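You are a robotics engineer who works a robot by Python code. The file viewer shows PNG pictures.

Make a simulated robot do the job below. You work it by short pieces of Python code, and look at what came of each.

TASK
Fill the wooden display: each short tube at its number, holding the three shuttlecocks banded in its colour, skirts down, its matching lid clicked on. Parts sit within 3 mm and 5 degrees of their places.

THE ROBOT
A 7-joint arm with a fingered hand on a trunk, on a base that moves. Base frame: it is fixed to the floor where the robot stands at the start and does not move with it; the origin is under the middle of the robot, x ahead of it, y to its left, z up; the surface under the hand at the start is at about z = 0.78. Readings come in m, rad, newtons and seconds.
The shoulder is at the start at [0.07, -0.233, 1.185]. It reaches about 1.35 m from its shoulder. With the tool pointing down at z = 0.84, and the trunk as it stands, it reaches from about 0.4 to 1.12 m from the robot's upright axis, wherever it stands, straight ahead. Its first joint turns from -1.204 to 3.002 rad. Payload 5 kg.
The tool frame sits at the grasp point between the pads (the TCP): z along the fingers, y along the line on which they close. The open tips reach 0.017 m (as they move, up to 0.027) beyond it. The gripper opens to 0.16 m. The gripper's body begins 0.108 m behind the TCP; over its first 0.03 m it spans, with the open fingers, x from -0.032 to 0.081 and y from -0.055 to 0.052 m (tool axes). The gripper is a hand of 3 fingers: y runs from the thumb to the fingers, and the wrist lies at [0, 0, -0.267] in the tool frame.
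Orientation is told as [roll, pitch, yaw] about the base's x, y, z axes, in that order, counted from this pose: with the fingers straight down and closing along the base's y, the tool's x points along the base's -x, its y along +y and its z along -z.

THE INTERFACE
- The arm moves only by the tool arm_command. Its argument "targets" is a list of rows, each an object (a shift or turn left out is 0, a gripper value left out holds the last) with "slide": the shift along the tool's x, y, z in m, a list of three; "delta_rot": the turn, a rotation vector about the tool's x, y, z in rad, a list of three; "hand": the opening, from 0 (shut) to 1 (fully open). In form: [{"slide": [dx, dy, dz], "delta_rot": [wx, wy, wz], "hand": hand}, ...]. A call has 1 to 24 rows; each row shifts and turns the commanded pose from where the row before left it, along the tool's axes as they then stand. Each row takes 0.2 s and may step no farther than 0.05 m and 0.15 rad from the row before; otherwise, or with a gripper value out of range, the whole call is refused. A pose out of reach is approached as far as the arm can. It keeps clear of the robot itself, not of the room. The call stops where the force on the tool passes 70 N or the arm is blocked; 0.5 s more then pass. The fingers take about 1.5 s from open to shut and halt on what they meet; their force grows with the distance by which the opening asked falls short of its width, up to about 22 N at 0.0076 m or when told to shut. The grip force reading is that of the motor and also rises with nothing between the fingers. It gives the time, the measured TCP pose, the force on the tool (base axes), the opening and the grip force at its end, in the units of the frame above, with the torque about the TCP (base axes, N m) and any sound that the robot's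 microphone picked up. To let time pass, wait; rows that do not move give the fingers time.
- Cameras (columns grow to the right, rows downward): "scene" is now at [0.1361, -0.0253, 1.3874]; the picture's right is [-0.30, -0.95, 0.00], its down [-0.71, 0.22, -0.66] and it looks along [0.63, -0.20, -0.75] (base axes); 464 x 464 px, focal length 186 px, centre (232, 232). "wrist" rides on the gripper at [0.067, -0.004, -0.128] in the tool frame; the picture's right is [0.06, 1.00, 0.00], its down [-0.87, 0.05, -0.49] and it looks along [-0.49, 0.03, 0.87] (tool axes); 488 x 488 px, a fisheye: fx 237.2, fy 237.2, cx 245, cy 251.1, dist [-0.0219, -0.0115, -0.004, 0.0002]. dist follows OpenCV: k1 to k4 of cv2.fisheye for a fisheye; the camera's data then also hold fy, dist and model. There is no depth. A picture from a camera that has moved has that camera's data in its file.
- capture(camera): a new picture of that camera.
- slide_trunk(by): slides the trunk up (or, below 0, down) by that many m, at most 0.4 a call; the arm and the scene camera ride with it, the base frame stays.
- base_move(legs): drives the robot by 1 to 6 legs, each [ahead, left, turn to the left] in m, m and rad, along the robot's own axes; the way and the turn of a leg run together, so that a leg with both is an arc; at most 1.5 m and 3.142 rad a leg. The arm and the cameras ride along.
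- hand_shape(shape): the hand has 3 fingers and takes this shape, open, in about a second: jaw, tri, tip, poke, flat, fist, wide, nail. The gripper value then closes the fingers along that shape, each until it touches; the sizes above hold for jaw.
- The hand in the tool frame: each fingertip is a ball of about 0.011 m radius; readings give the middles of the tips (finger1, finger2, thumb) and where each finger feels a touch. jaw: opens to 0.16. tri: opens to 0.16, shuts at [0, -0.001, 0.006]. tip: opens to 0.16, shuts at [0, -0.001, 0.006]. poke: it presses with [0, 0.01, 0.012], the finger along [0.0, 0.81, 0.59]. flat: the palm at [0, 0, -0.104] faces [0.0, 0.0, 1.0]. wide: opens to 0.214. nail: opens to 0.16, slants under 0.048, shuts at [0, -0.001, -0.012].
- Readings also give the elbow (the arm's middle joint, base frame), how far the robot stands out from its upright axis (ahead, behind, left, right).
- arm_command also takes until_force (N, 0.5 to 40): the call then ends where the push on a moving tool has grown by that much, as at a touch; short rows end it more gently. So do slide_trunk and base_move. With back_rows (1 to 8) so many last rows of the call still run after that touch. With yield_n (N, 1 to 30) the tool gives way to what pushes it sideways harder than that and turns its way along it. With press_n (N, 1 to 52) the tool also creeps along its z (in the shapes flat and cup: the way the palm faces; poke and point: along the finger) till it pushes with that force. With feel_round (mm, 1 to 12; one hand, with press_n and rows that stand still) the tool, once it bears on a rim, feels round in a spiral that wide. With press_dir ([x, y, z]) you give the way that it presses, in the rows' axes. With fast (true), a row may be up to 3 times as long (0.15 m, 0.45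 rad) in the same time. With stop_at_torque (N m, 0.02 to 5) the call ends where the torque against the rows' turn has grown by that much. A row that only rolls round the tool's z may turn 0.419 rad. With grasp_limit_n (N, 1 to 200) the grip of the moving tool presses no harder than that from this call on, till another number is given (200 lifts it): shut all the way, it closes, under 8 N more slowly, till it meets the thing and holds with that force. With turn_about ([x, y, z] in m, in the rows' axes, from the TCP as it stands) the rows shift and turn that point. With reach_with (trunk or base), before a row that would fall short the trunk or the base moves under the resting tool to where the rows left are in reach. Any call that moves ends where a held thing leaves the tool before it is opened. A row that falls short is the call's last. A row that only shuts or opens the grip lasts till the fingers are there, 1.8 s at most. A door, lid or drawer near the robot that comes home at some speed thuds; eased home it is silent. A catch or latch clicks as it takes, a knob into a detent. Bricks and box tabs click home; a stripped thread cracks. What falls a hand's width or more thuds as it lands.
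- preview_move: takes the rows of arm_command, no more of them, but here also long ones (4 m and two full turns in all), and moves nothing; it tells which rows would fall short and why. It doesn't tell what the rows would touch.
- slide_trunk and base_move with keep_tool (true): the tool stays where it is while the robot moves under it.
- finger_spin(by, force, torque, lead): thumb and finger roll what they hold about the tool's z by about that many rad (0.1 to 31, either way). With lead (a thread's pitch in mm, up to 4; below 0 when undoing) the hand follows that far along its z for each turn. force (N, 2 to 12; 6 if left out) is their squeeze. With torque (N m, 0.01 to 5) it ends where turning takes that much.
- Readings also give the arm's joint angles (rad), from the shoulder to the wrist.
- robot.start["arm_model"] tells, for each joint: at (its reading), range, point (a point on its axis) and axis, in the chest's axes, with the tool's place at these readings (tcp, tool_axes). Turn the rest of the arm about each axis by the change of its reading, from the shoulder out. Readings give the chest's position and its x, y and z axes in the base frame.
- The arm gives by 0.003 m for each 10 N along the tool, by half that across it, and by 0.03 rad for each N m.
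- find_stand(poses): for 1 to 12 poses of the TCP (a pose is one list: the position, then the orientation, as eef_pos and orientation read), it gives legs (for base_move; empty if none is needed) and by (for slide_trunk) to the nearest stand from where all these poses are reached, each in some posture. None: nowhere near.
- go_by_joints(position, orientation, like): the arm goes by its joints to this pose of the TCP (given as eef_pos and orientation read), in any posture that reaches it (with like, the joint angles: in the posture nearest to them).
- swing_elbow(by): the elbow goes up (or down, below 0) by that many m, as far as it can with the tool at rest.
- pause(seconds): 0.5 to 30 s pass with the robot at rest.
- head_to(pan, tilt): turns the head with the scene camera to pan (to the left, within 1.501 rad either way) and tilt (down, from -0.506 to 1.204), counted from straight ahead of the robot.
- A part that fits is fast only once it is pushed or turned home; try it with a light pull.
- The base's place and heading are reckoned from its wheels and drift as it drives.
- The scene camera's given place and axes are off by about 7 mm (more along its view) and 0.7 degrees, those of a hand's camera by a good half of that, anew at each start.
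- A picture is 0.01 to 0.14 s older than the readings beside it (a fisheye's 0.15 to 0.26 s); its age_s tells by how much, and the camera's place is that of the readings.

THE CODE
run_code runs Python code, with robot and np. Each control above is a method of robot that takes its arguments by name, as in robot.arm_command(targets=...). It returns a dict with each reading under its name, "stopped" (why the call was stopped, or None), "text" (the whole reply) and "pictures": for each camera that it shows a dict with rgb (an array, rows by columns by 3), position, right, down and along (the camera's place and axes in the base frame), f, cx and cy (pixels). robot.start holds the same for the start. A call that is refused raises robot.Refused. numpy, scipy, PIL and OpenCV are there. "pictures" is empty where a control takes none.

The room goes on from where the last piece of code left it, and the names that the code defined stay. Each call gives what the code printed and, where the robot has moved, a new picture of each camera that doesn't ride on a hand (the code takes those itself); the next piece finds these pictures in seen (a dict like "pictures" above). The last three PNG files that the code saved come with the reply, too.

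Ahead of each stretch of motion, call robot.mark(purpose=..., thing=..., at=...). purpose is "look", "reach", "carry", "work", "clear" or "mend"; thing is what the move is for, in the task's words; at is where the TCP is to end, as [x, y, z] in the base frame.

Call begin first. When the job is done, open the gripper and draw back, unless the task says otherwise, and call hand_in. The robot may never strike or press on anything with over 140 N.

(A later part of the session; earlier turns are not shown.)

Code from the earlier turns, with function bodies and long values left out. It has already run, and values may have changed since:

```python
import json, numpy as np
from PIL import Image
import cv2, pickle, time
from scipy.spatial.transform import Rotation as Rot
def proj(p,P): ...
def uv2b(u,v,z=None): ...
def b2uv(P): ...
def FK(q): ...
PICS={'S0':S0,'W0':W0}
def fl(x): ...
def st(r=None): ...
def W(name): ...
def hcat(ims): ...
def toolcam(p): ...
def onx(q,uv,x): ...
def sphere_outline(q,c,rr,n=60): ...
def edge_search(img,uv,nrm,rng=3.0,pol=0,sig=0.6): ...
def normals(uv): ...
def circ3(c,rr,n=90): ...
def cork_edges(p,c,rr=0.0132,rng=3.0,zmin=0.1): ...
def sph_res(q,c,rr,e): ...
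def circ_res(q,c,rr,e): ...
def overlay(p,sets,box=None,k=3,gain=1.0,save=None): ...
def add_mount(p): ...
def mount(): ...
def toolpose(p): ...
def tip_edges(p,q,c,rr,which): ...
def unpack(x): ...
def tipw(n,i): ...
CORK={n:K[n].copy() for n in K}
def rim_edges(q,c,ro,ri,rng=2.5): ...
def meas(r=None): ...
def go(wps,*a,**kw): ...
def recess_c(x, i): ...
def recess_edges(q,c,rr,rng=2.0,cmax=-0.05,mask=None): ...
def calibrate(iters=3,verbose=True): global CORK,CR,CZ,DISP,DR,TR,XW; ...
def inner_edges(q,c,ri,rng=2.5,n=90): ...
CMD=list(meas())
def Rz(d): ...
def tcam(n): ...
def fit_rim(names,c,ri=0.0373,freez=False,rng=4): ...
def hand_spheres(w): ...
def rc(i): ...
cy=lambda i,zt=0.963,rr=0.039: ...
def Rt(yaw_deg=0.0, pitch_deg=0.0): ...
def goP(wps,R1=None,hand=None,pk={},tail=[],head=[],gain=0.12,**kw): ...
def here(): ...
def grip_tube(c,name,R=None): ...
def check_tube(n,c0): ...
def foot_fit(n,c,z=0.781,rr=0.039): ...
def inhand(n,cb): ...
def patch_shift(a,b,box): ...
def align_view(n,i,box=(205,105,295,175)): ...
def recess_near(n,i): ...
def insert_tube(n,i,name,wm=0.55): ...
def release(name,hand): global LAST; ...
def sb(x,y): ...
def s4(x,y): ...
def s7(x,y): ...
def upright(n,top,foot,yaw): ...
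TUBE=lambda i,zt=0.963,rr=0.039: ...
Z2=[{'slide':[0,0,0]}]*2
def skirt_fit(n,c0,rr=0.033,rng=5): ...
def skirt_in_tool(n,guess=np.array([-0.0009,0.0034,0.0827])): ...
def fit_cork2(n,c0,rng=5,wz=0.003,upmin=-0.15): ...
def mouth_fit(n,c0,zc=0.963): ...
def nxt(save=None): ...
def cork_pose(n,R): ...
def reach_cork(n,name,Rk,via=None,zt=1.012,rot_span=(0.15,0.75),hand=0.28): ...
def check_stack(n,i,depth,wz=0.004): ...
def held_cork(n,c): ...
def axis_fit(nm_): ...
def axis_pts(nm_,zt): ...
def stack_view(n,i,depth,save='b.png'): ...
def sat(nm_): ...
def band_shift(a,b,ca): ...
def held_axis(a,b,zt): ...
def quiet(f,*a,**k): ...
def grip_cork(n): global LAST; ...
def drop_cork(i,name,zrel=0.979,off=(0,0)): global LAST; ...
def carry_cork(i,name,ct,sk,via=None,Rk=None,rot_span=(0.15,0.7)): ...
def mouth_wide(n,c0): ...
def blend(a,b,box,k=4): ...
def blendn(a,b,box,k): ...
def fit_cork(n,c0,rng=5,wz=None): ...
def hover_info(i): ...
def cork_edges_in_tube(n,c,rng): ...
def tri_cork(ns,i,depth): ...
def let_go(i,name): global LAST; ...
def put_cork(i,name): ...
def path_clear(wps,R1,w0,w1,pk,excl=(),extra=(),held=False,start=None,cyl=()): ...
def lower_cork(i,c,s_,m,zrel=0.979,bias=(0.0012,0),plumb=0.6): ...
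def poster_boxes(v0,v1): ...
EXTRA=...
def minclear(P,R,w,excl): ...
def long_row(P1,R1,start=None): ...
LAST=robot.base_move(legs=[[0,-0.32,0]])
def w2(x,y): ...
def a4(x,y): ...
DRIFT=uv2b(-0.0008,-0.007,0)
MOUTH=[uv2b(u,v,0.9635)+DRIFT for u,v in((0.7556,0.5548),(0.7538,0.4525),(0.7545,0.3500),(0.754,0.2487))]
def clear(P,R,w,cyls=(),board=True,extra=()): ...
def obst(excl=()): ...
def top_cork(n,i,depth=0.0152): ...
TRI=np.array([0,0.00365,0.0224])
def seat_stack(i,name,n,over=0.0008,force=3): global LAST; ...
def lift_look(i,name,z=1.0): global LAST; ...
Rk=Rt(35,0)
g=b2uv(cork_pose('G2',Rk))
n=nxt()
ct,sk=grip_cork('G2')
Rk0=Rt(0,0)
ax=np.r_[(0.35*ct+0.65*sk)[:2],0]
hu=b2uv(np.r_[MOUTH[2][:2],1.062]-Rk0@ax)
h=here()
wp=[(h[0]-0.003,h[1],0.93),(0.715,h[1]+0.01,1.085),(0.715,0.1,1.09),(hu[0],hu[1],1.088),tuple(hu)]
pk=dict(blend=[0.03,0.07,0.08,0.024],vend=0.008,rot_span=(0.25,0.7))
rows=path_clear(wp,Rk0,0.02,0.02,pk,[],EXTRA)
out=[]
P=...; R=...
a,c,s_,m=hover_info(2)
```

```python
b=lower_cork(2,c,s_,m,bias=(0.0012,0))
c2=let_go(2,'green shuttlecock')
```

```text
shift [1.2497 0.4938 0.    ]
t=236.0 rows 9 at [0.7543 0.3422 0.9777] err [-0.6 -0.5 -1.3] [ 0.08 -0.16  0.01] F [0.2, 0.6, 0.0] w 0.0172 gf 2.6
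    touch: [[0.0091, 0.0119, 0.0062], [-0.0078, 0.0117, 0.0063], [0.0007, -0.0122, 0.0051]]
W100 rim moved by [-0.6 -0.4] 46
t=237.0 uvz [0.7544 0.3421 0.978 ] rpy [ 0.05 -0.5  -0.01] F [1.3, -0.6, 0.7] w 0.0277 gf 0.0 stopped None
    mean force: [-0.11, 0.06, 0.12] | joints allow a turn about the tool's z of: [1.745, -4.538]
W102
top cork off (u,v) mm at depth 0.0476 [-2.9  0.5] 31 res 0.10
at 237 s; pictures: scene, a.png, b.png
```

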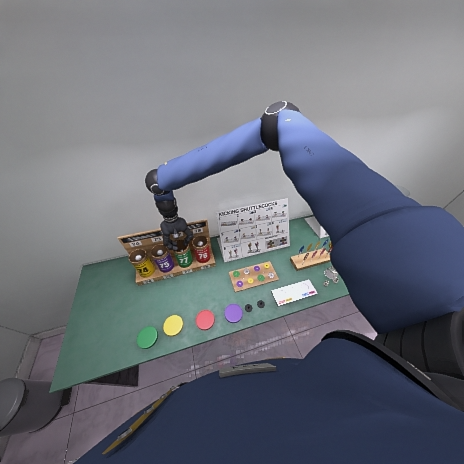

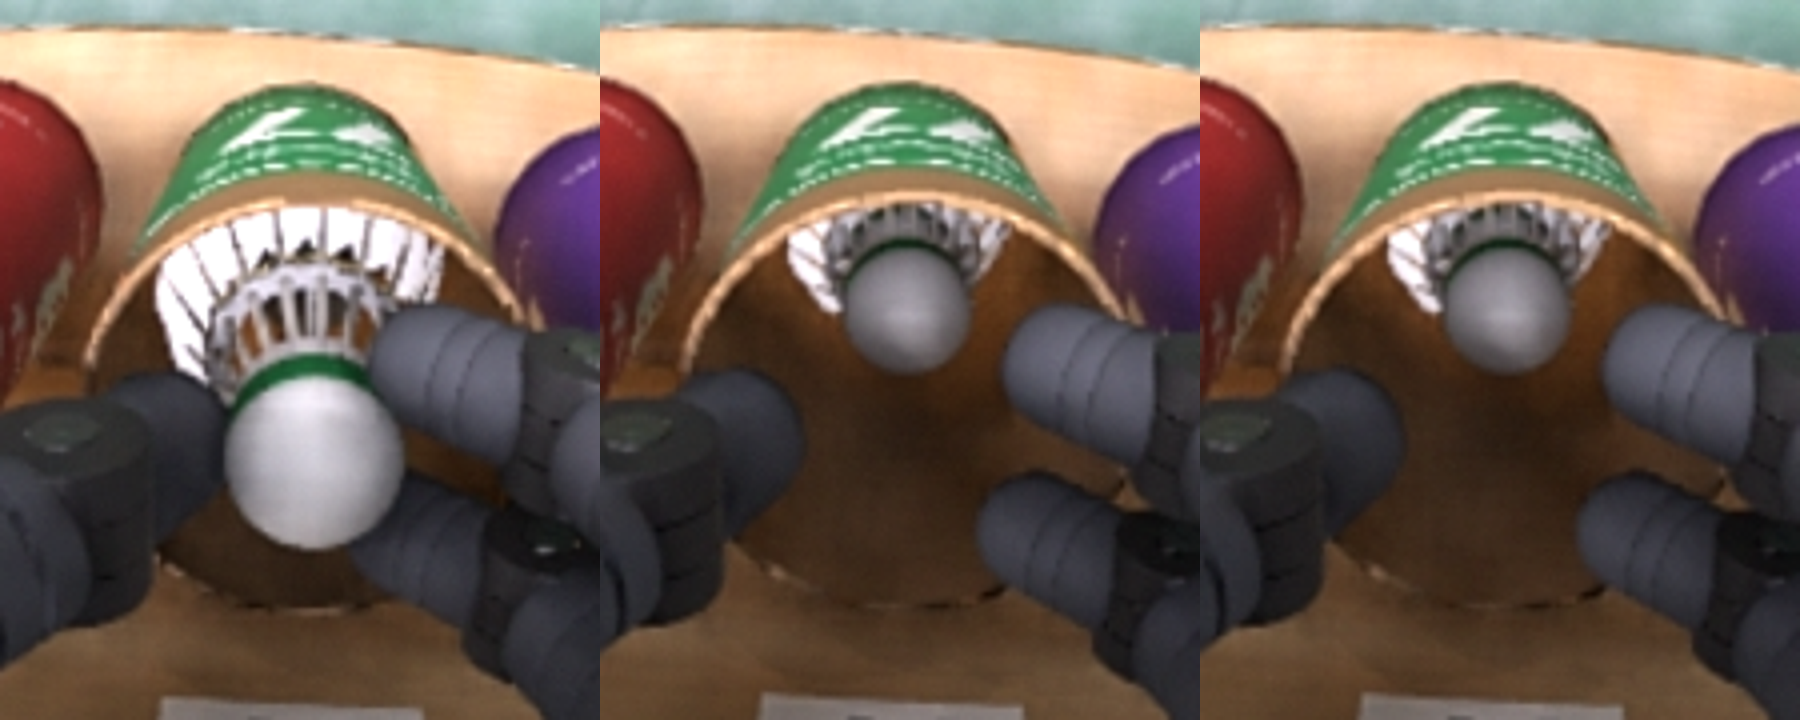

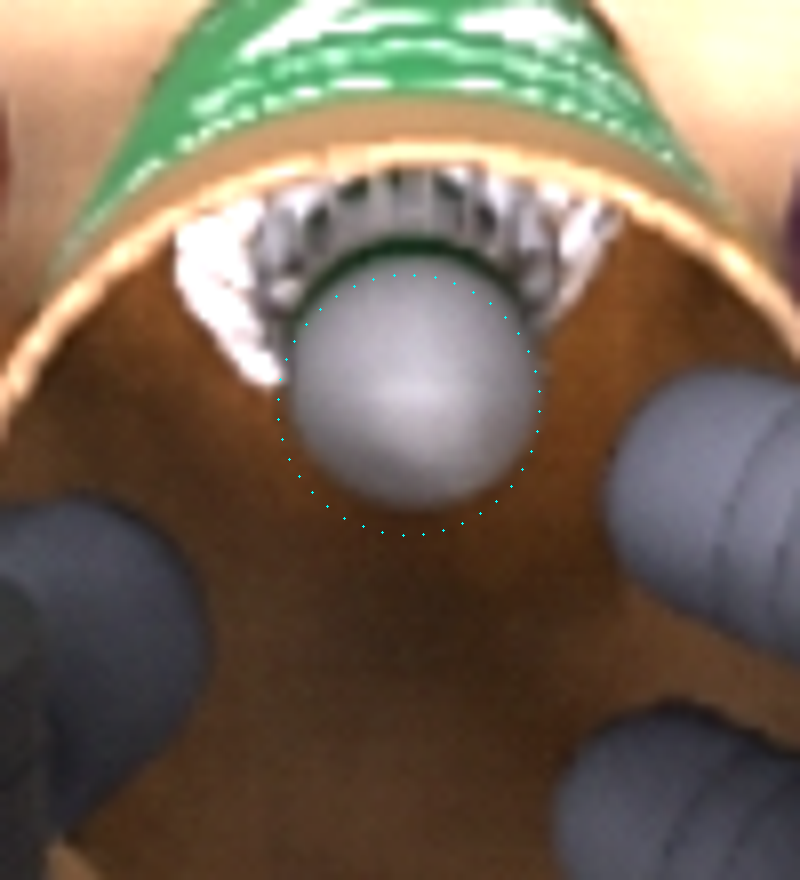

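```python
Rk=Rt(5,0); g=b2uv(cork_pose('G3',Rk)); h=here()
pk=dict(blend=[0.028,0.07],rot_span=(0.2,0.75),vend=0.015,hand_from=0.15)
wp=[(h[0],h[1],1.015),(g[0]+0.004,g[1]+0.012,1.0),(g[0],g[1],0.925)]
rows=path_clear(wp,Rk,0.028,0.045,pk,['G3'],EXTRA)
t=robot.preview_move(targets=rows)['text']; print(t); assert 'every row is in reach' in t
robot.mark(purpose='reach',thing='green shuttlecock',at=fl(uv2b(*g)))
r=go(wp,Rk,hand=0.28,pk=pk,tail=Z2[:1])
time.sleep(0.4); n=nxt()
Image.fromarray(PICS[n]['rgb']).resize((976,976),Image.LANCZOS).save('a.png')
c,e=fit_cork(n,CORK['G3'],rng=9,wz=0.0007)
overlay(PICS[n],[(e,(0,255,0))],(170,120,330,290),6,1.2,'b.png')
```

```text
21 [(17.0, 2), (34.4, 2), (32.9, 3), (33.0, 3), (33.2, 3), (55.6, 3), (90.8, 3), (126.9, 15), (141.4, 15), (156.4, 14), (165.7, 42), (126.7, 42), (91.9, 42), (67.1, 42), (62.0, 42), (64.1, 42), (69.0, 42), (68.2, 42), (58.2, 42), (54.2, 42), (54.5, 42)]
every row is in reach
fingertips at the last pose, as now bent (base frame): [[0.202, -0.56, 0.915], [0.23, -0.572, 0.915], [0.195, -0.613, 0.917]]
t=241.9 rows 21 at [ 0.4608 -0.4178  0.9204] err [-1.9  0.9 -4.6] [-0.15  0.06 -0.21] F [-0.1, 0.3, 0.1] w 0.0433 gf 0.0
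cork W103 [ 0.4627 -0.4149  0.8663] 25 med res 0.11
at 242 s; pictures: scene, a.png, b.png
```

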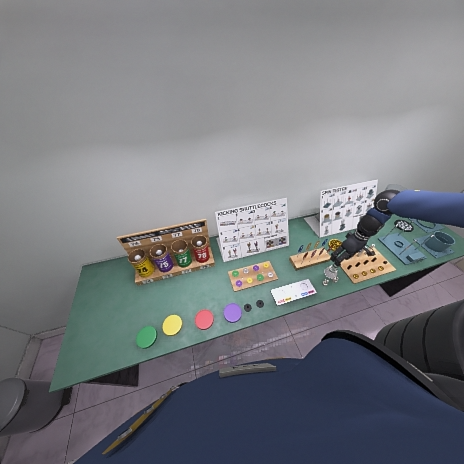

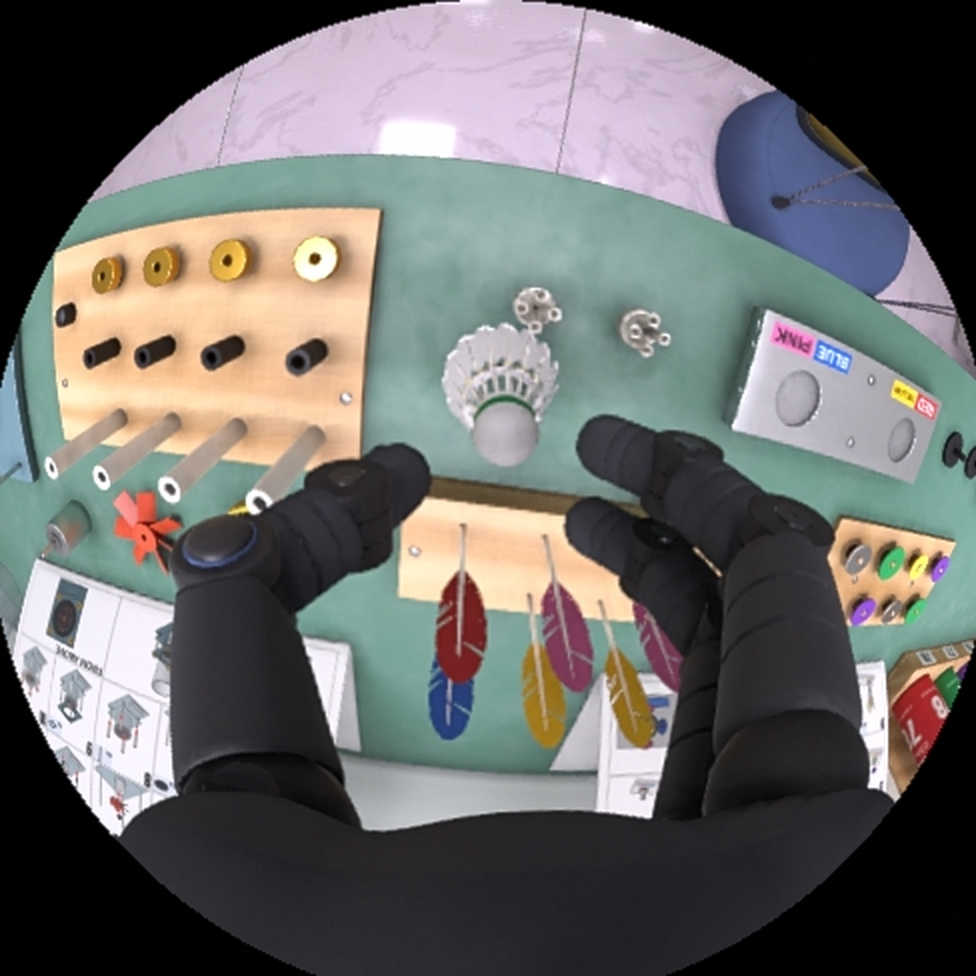

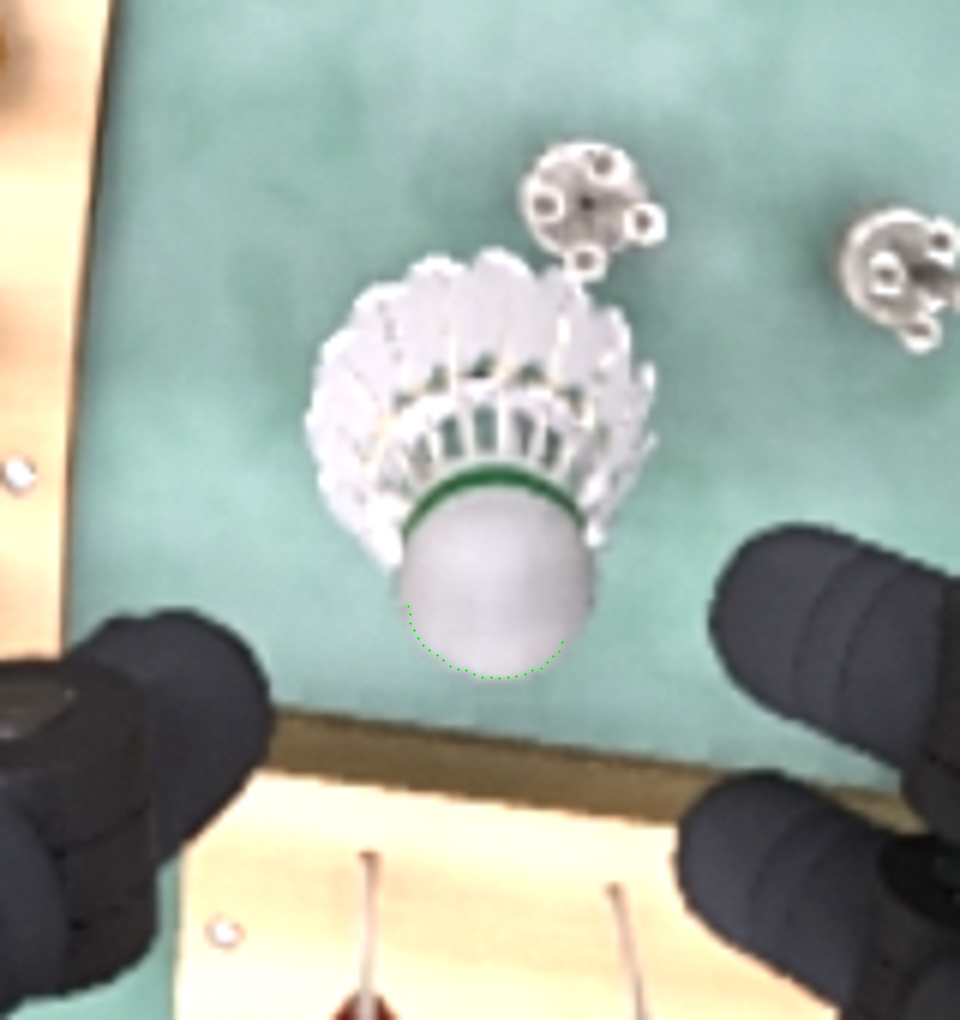

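```python
CORK['G3']=c.copy(); P,R=toolpose(PICS[n]); G=cork_pose('G3',Rk)
T=CMD[0]+(G-P); T[2]=0.5*(T[2]+G[2]); print(b2uv(T),b2uv(G),b2uv(P))
r=goP([T],Rk,pk=dict(vmax=0.02,vstart=0.012,vend=0.006),tail=Z2[:1],gain=0)
time.sleep(0.4)
ct,sk=grip_cork('G3')
ax=np.r_[(0.35*ct+0.65*sk)[:2],0]; MOUTH[2]=m.copy()*[1,1,0]+[0,0,MOUTH[2][2]]
hu=b2uv(np.r_[MOUTH[2][:2],1.062]-Rk0@ax); h=here()
wp=[(h[0]-0.003,h[1],1.06),(0.50,h[1]+0.2,1.085),(hu[0],hu[1],1.088),tuple(hu)]
pk=dict(blend=[0.09,0.08,0.024],vend=0.008,rot_span=(0.25,0.7))
rows=path_clear(wp,Rk0,0.02,0.02,pk,[],EXTRA); print(robot.preview_move(targets=rows[:24])['text'])
P,R=CMD; out=[]
for row in rows:
    P=P+R@np.array(row['slide']); R=R@Rot.from_rotvec(row['delta_rot']).as_matrix(); s=b2uv(P+R@sk-DRIFT); out.append(np.round(s,3))
print(np.array(out))
```

```text
[ 0.4641 -0.4184  0.8692] [ 0.4624 -0.4176  0.8672] [ 0.4608 -0.4178  0.9204]
t=243.8 rows 5 at [ 0.4626 -0.4194  0.8674] err [-1.5 -1.  -1.8] [-0.17 -0.   -0.18] F [-0.1, 0.6, 0.5] w 0.0433 gf 0.0
W104 cork in tool [-0.6017  3.8691  1.0738] 24
t=245.5 uvz [ 0.4641 -0.4169  0.8677] rpy [-0.05  0.1   4.77] F [0.4, -0.2, 0.6] w 0.0188 gf 2.7 stopped None
    touch: [[0.0084, 0.0135, 0.007], [-0.0077, 0.0141, 0.0057], [0.0005, -0.0115, 0.0055]] | joints allow a turn about the tool's z of: [2.793, -3.142]
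held: cork [0.3129 2.8847 1.0707] skirt [-0.1636  3.2512 84.3706] 0.996798808445704
25 [(52.2, 42), (52.8, 42), (61.4, 42), (90.6, 42), (120.9, 42), (136.1, 42), (139.7, 42), (144.1, 42), (148.6, 42), (163.3, 42), (185.9, 42), (214.5, 42), (220.2, 18), (203.2, 18), (186.3, 19), (164.9, 4), (136.4, 4), (113.1, 4), (94.6, 4), (76.5, 4), (59.0, 4), (47.7, 4), (37.8, 4), (31.4, 4), (29.5, 4)]
every row is in reach
fingertips at the last pose, as now bent (base frame): [[0.822, -0.034, 1.061], [0.848, -0.049, 1.062], [0.815, -0.078, 1.063]]
[[ 0.464 -0.407  0.803]
 [ 0.464 -0.407  0.833]
 [ 0.463 -0.407  0.879]
 [ 0.464 -0.402  0.925]
 [ 0.468 -0.378  0.963]
 [ 0.475 -0.337  0.983]
 [ 0.484 -0.292  0.99 ]
 [ 0.494 -0.247  0.995]
 [ 0.507 -0.203  0.999]
 [ 0.523 -0.16   1.001]
 [ 0.542 -0.118  1.001]
 [ 0.561 -0.076  1.001]
 [ 0.58  -0.034  1.002]
 [ 0.599  0.009  1.002]
 [ 0.618  0.051  1.002]
 [ 0.638  0.093  1.002]
 [ 0.657  0.135  1.002]
 [ 0.676  0.177  1.003]
 [ 0.695  0.219  1.003]
 [ 0.714  0.261  1.003]
 [ 0.734  0.303  1.003]
 [ 0.747  0.331  1.003]
 [ 0.754  0.348  0.997]
 [ 0.756  0.352  0.985]
 [ 0.756  0.352  0.978]]
at 245 s; pictures: scene, c.png
```

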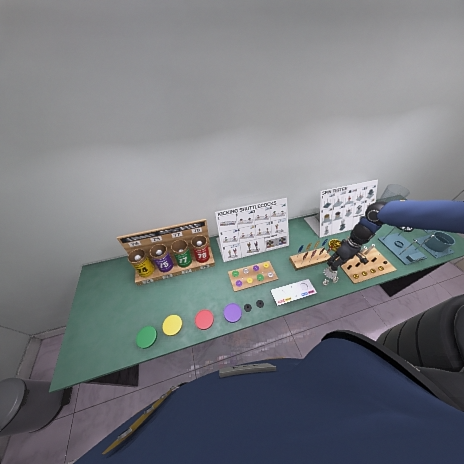

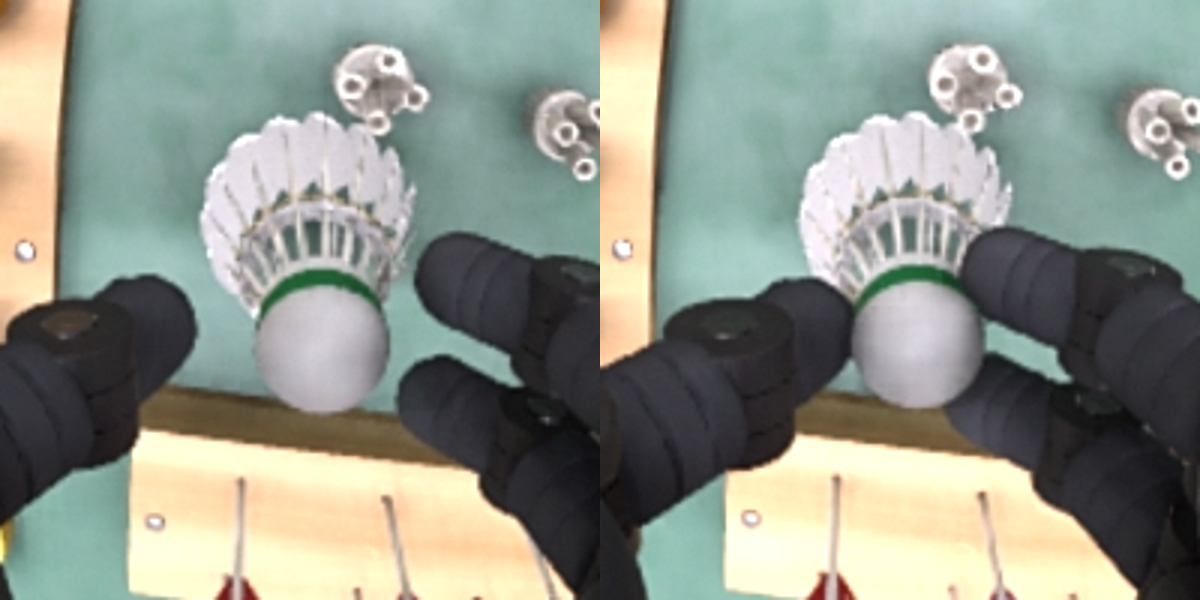

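```python
wp=[(h[0]-0.002,h[1],1.078),(hu[0],hu[1],1.088),tuple(hu)]
pk=dict(blend=[0.10,0.024],vend=0.008,rot_span=(0.25,0.7))
rows=path_clear(wp,Rk0,0.02,0.02,pk,[],EXTRA)
P,R=CMD; out=[]
for row in rows[:10]:
    P=P+R@np.array(row['slide']); R=R@Rot.from_rotvec(row['delta_rot']).as_matrix(); s=b2uv(P+R@sk-DRIFT); out.append(np.round(s,3))
print(np.array(out))
assert all(s[2]>0.955 or s[0]<0.48 for s in out)
robot.mark(purpose='carry',thing='green shuttlecock',at=fl(np.r_[uv2b(*hu)[:2],0.979]))
r=go(wp,Rk0,pk=pk,tail=Z2,gain=0.08)
time.sleep(0.3)
a,c,s_,m=hover_info(2)
```

```text
25 [(52.1, 42), (52.5, 42), (61.1, 42), (90.8, 42), (122.6, 42), (139.4, 42), (140.5, 42), (139.4, 42), (140.2, 42), (152.4, 42), (174.2, 42), (202.6, 42), (198.8, 18), (184.3, 19), (169.6, 19), (154.1, 4), (125.5, 4), (102.8, 4), (86.9, 4), (71.3, 4), (56.3, 4), (46.6, 4), (37.6, 4), (31.4, 4), (29.5, 4)]
[[ 0.465 -0.407  0.803]
 [ 0.464 -0.407  0.833]
 [ 0.464 -0.407  0.88 ]
 [ 0.465 -0.404  0.926]
 [ 0.471 -0.385  0.967]
 [ 0.486 -0.348  0.99 ]
 [ 0.502 -0.305  0.995]
 [ 0.519 -0.262  0.996]
 [ 0.536 -0.219  0.996]
 [ 0.552 -0.175  0.997]]
t=252.0 rows 25 at [0.7535 0.3401 1.0626] err [-1.7 -1.9  0.6] [ 0.14  0.16 -0.  ] F [0.7, 0.0, -0.2] w 0.0195 gf 2.6
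    mean force: [0.66, -0.37, -0.26] | touch: [[0.0092, 0.0141, 0.0059], [-0.0089, 0.0144, 0.0055], [0.0009, -0.0108, 0.0043]]
W106 cork-mouth [-0.3995  0.6453] skirt-mouth [-2.0072  1.0728] cc 0.99 mouth [0.7542 0.3427 0.9657] 83
at 252 s; pictures: scene, a.png
```

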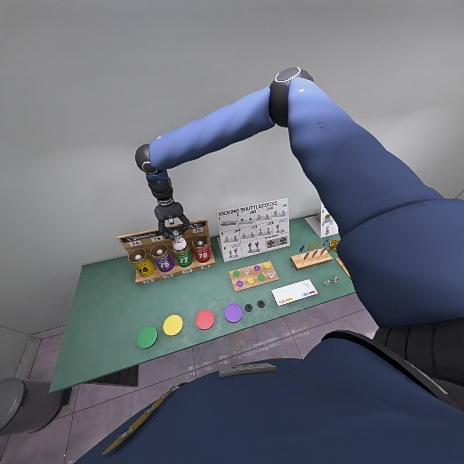

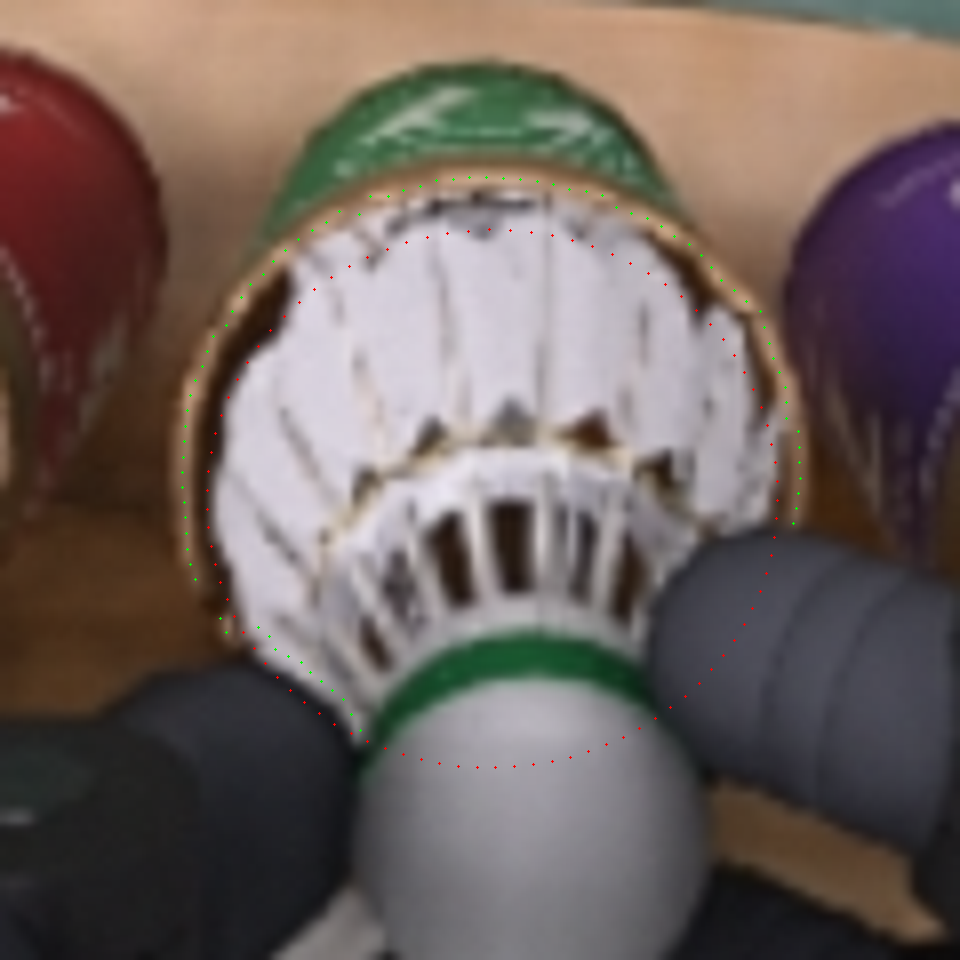

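```python
b=lower_cork(2,c,s_,m,bias=(0.0015,0))
c2=let_go(2,'green shuttlecock')
m_,x=top_cork(c2,2)
```

```text
shift [ 2.2211 -0.7308  0.    ]
t=254.1 rows 9 at [0.7566 0.3391 0.9785] err [-0.7 -2.  -0.5] [0.2  0.1  0.15] F [0.2, 0.1, -0.9] w 0.0195 gf 2.8
    touch: [[0.0097, 0.0149, 0.0069], [-0.0091, 0.0145, 0.0057], [0.0007, -0.0111, 0.0048]]
W107 rim moved by [-1.4  1.3] 49
t=255.1 uvz [0.7567 0.339  0.979 ] rpy [-0.03 -0.52  0.12] F [-0.1, 0.6, 0.4] w 0.0279 gf 0.0 stopped None
    mean force: [-0.04, 0.11, 0.06] | joints allow a turn about the tool's z of: [1.745, -4.538]
W109
top cork off (u,v) mm at depth 0.0163 [-4.1 -0.7] 31 res 0.10
W109 top cork off (u,v) mm [-4.5 -0.9] 38 res 0.18 mouth [0.7535 0.3433 0.9671]
at 255 s; pictures: scene, a.png, b.png
```

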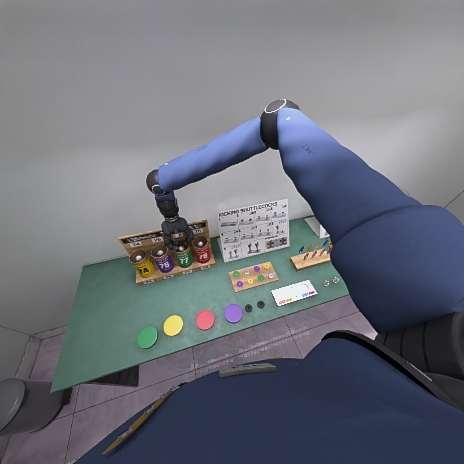

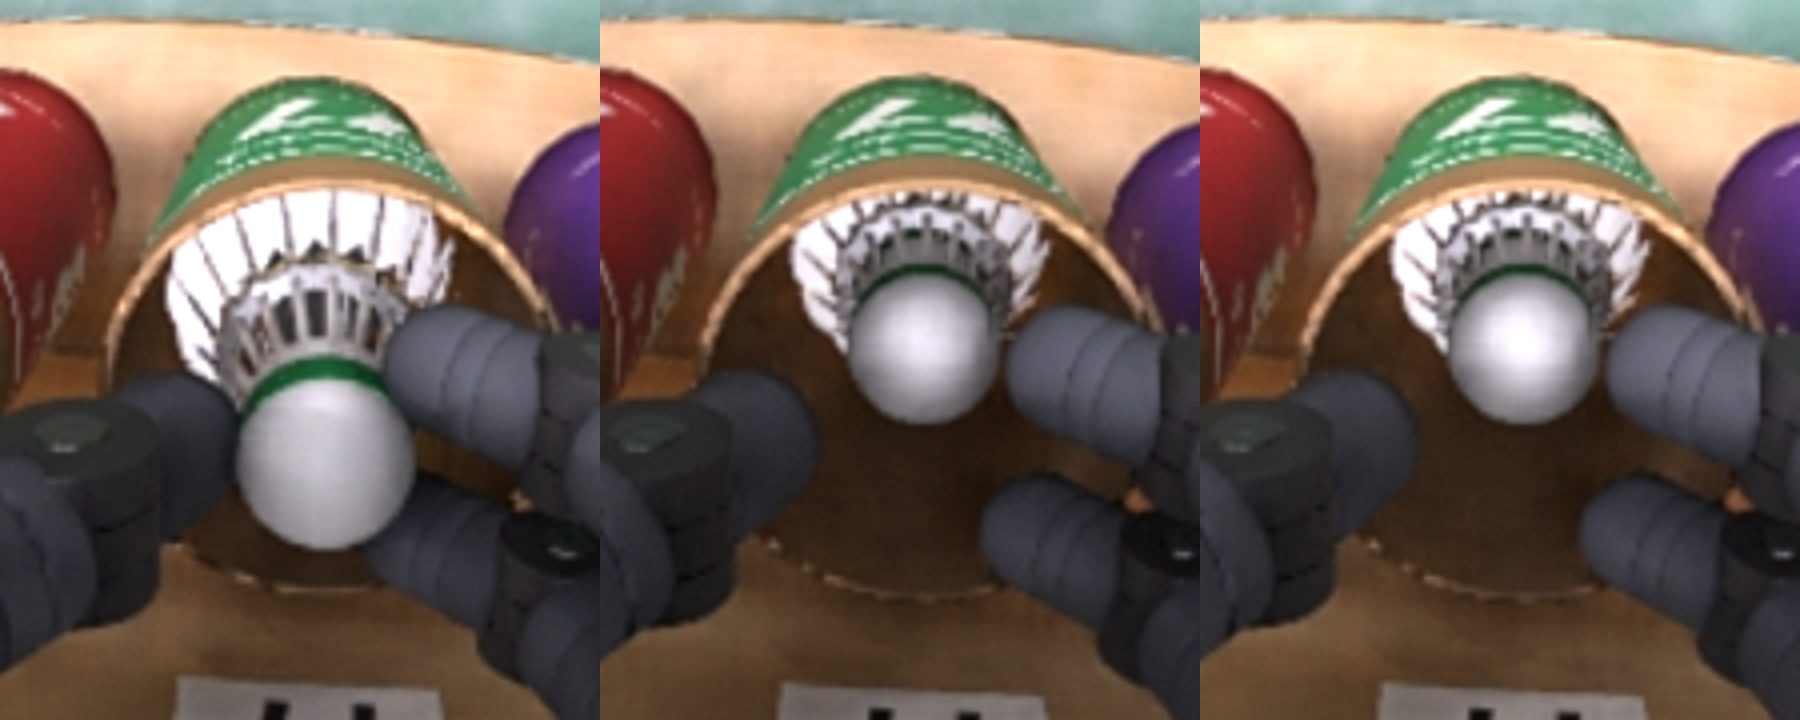

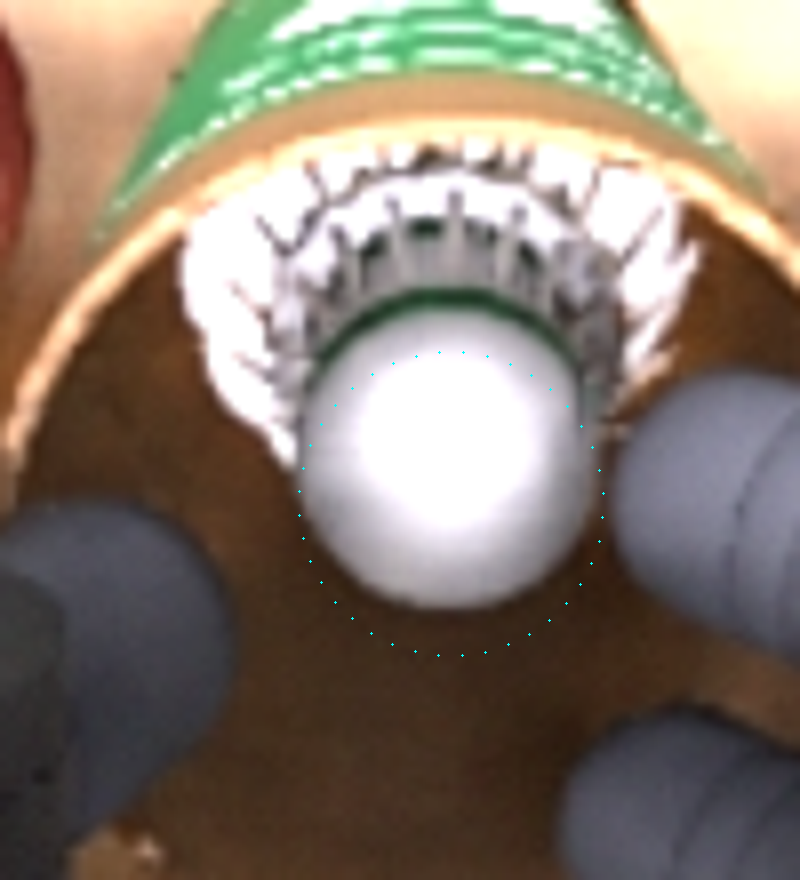

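```python
def seat_stack(i,name,n,over=0.0008,force=3):
    global LAST
    m,x=top_cork(n,i); P,R=toolpose(PICS[n]); Rk=Rt(0,0)
    T=CMD[0]+(m+x-Rk@TRI-P)
    robot.mark(purpose='mend',thing=name,at=fl(T))
    d0=np.r_[(T-CMD[0])[:2],0.982-CMD[0][2]]
    rows=[{'slide':fl(CMD[1].T@d0/3),'hand':0.0}]*3
    LAST=robot.arm_command(targets=rows,grasp_limit_n=8); CMD[0]=CMD[0]+d0; st()
    assert LAST['grip_width']<0.012
    goP([T+[0,0,0.001]],Rk,pk=dict(vmax=0.005,vstart=0.003,vend=0.002,nmin=2),gain=0)
    d=-np.r_[x[:2],0]; d*=1+over/np.linalg.norm(d); dt=CMD[1].T@d
    rows=[{'slide':[0,0,0]}]*2+[{'slide':fl(dt/3)}]*3+[{'slide':[0,0,0]}]*3
    LAST=robot.arm_command(targets=rows,press_n=force); st(); a=nxt()
    Pm,Rm=meas(); CMD[0]=np.r_[(CMD[0]+d)[:2],Pm[2]]; return a
a=seat_stack(2,'green shuttlecocks',c2,over=0.0025,force=4)
n=lift_look(2,'green shuttlecocks',z=1.0)
```

```text
W109 top cork off (u,v) mm [-4.5 -0.9] 38 res 0.18 mouth [0.7535 0.3433 0.9671]
t=256.2 uvz [0.7506 0.3399 0.9815] rpy [-0.11 -0.6  -0.02] F [-0.5, -0.9, -0.5] w 0.0007 gf 0.0 stopped None
    joints allow a turn about the tool's z of: [1.745, -4.538]
t=257.1 rows 3 at [0.7492 0.3404 0.9741] err [-0.2 -0.4 -1.1] [ 0.05 -0.08  0.08] F [-0.8, -0.6, -0.1] w 0.0 gf 8.0
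t=259.0 uvz [0.7559 0.3408 0.9713] rpy [ 0.21  0.04 -0.  ] F [-0.6, 0.3, 4.9] w 0.0 gf 4.9 stopped None
    mean force: [-0.59, 0.37, 4.08] | touch: [[0.0087, 0.0027, 0.0129], -, -] | joints allow a turn about the tool's z of: [1.745, -4.538]
t=260.6 uvz [0.7573 0.3409 0.9973] rpy [ 0.14 -0.06  0.08] F [0.1, -0.3, 0.1] w 0.0442 gf 0.0 stopped None
    joints allow a turn about the tool's z of: [1.745, -4.538]
W111 top cork off (u,v) mm [0.3 0.7] 37 res 0.20 mouth [0.7552 0.3443 0.9648]
at 261 s; pictures: scene, a.png
```

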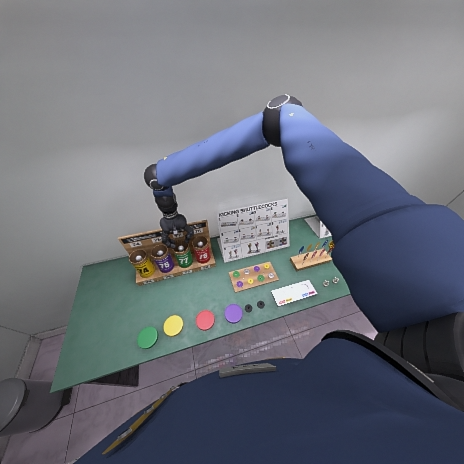

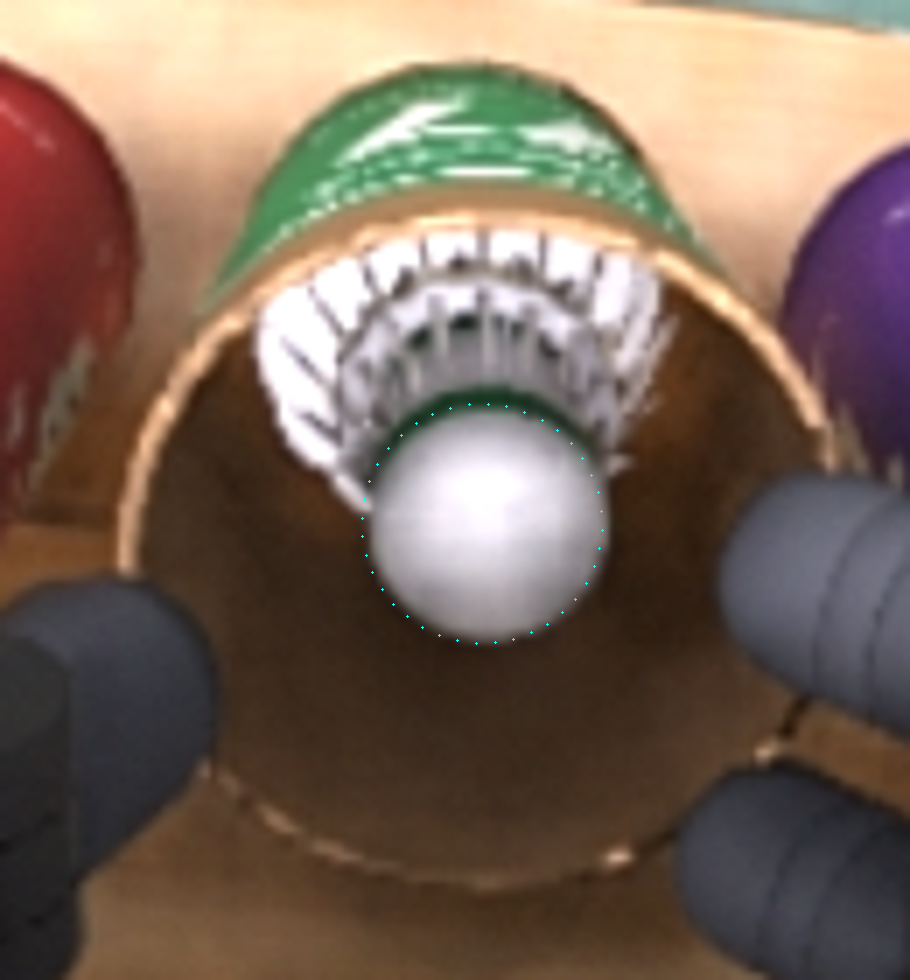

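```python
ims=[]
for nn in ['W7','W8','W11','W15']:
    ims.append(Image.fromarray(PICS[nn]['rgb']).resize((732,732),Image.LANCZOS)); print(nn,b2uv(PICS[nn]['position']))
im=Image.new('RGB',(1464,1464))
for k,i in enumerate(ims): im.paste(i,((k%2)*732,(k//2)*732))
im.save('a.png')
s=seen['scene']; Image.fromarray(s['rgb'][290:360,125:275]).resize((1500,700),Image.LANCZOS).save('b.png')
```

```text
W7 [0.5465 0.1362 1.1041]
W8 [0.5412 0.1318 1.0517]
W11 [0.5219 0.374  1.1055]
W15 [0.5312 0.2997 1.1119]
at 261 s; pictures: a.png, b.png
```

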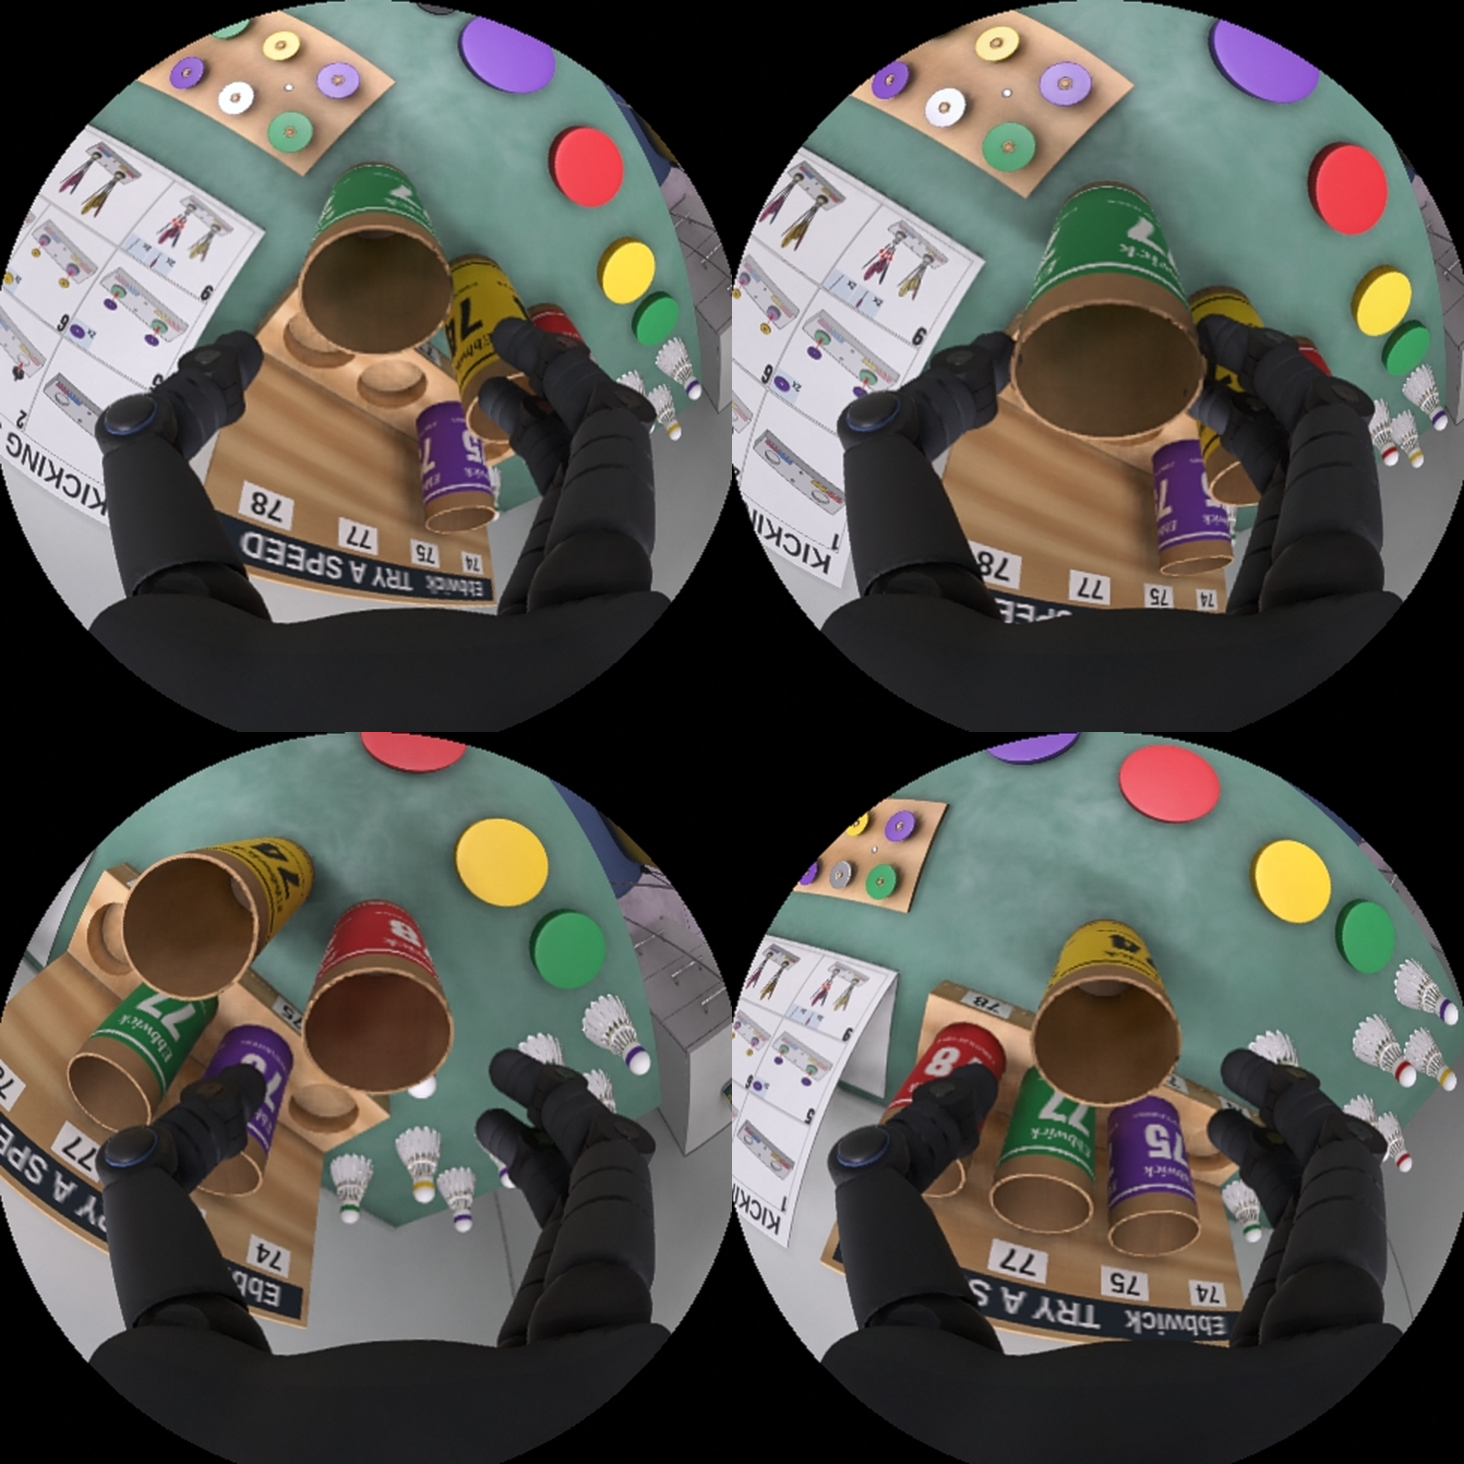

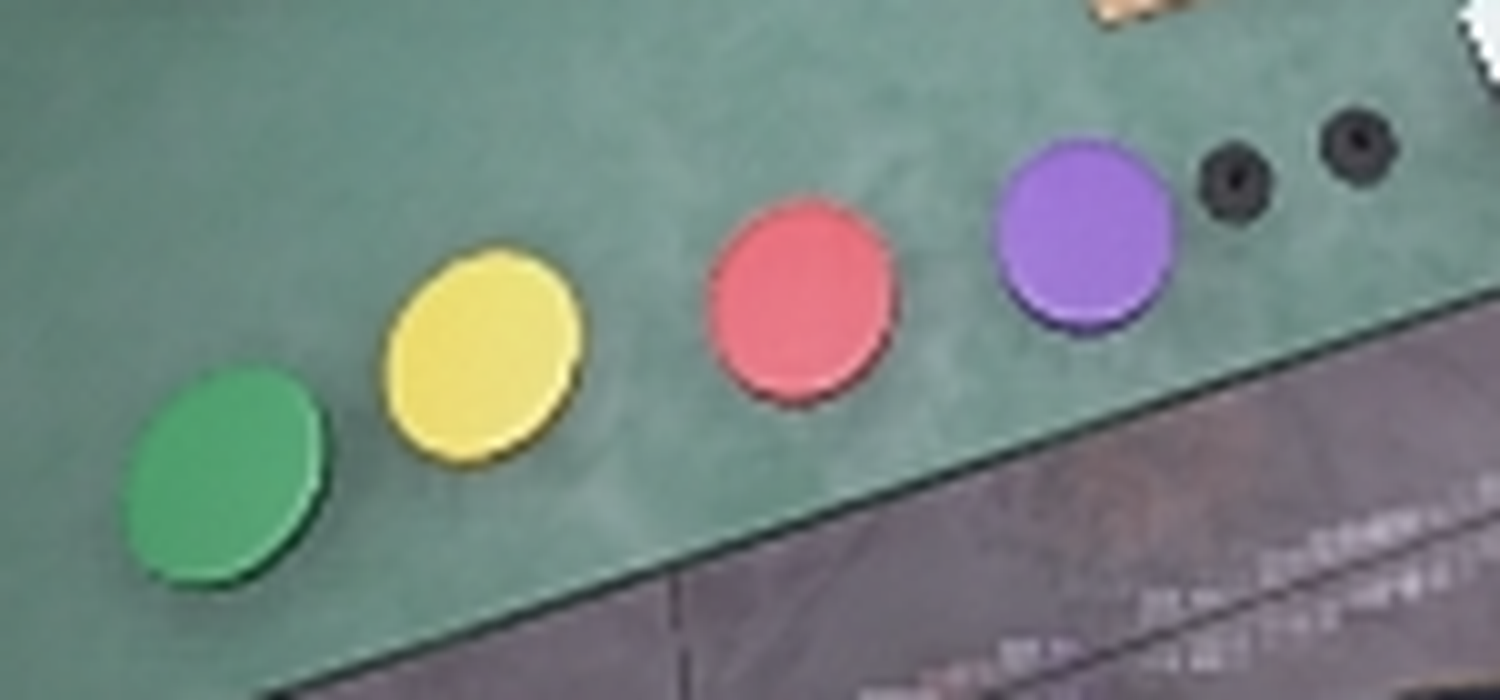

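```python
LID0={'green':(0.434,0.564),'yellow':(0.450,0.450),'red':(0.432,0.304),'purple':(0.421,0.167)}
ims=[]
for nn,k in [('W7','red'),('W8','red'),('W15','red'),('W7','yellow'),('W8','yellow'),('W11','yellow'),('W15','yellow'),('W11','green')]:
    q=W(nn); cc=proj(q,uv2b(*LID0[k],0.79)); box=(int(cc[0])-40,int(cc[1])-40,int(cc[0])+40,int(cc[1])+40)
    ims.append(overlay(PICS[nn],[],box,5,1.1))
im=Image.new('RGB',(1600,800))
for k,i in enumerate(ims): im.paste(i,((k%4)*400,(k//4)*400))
im.save('a.png')
```

```text
at 261 s; pictures: a.png
```

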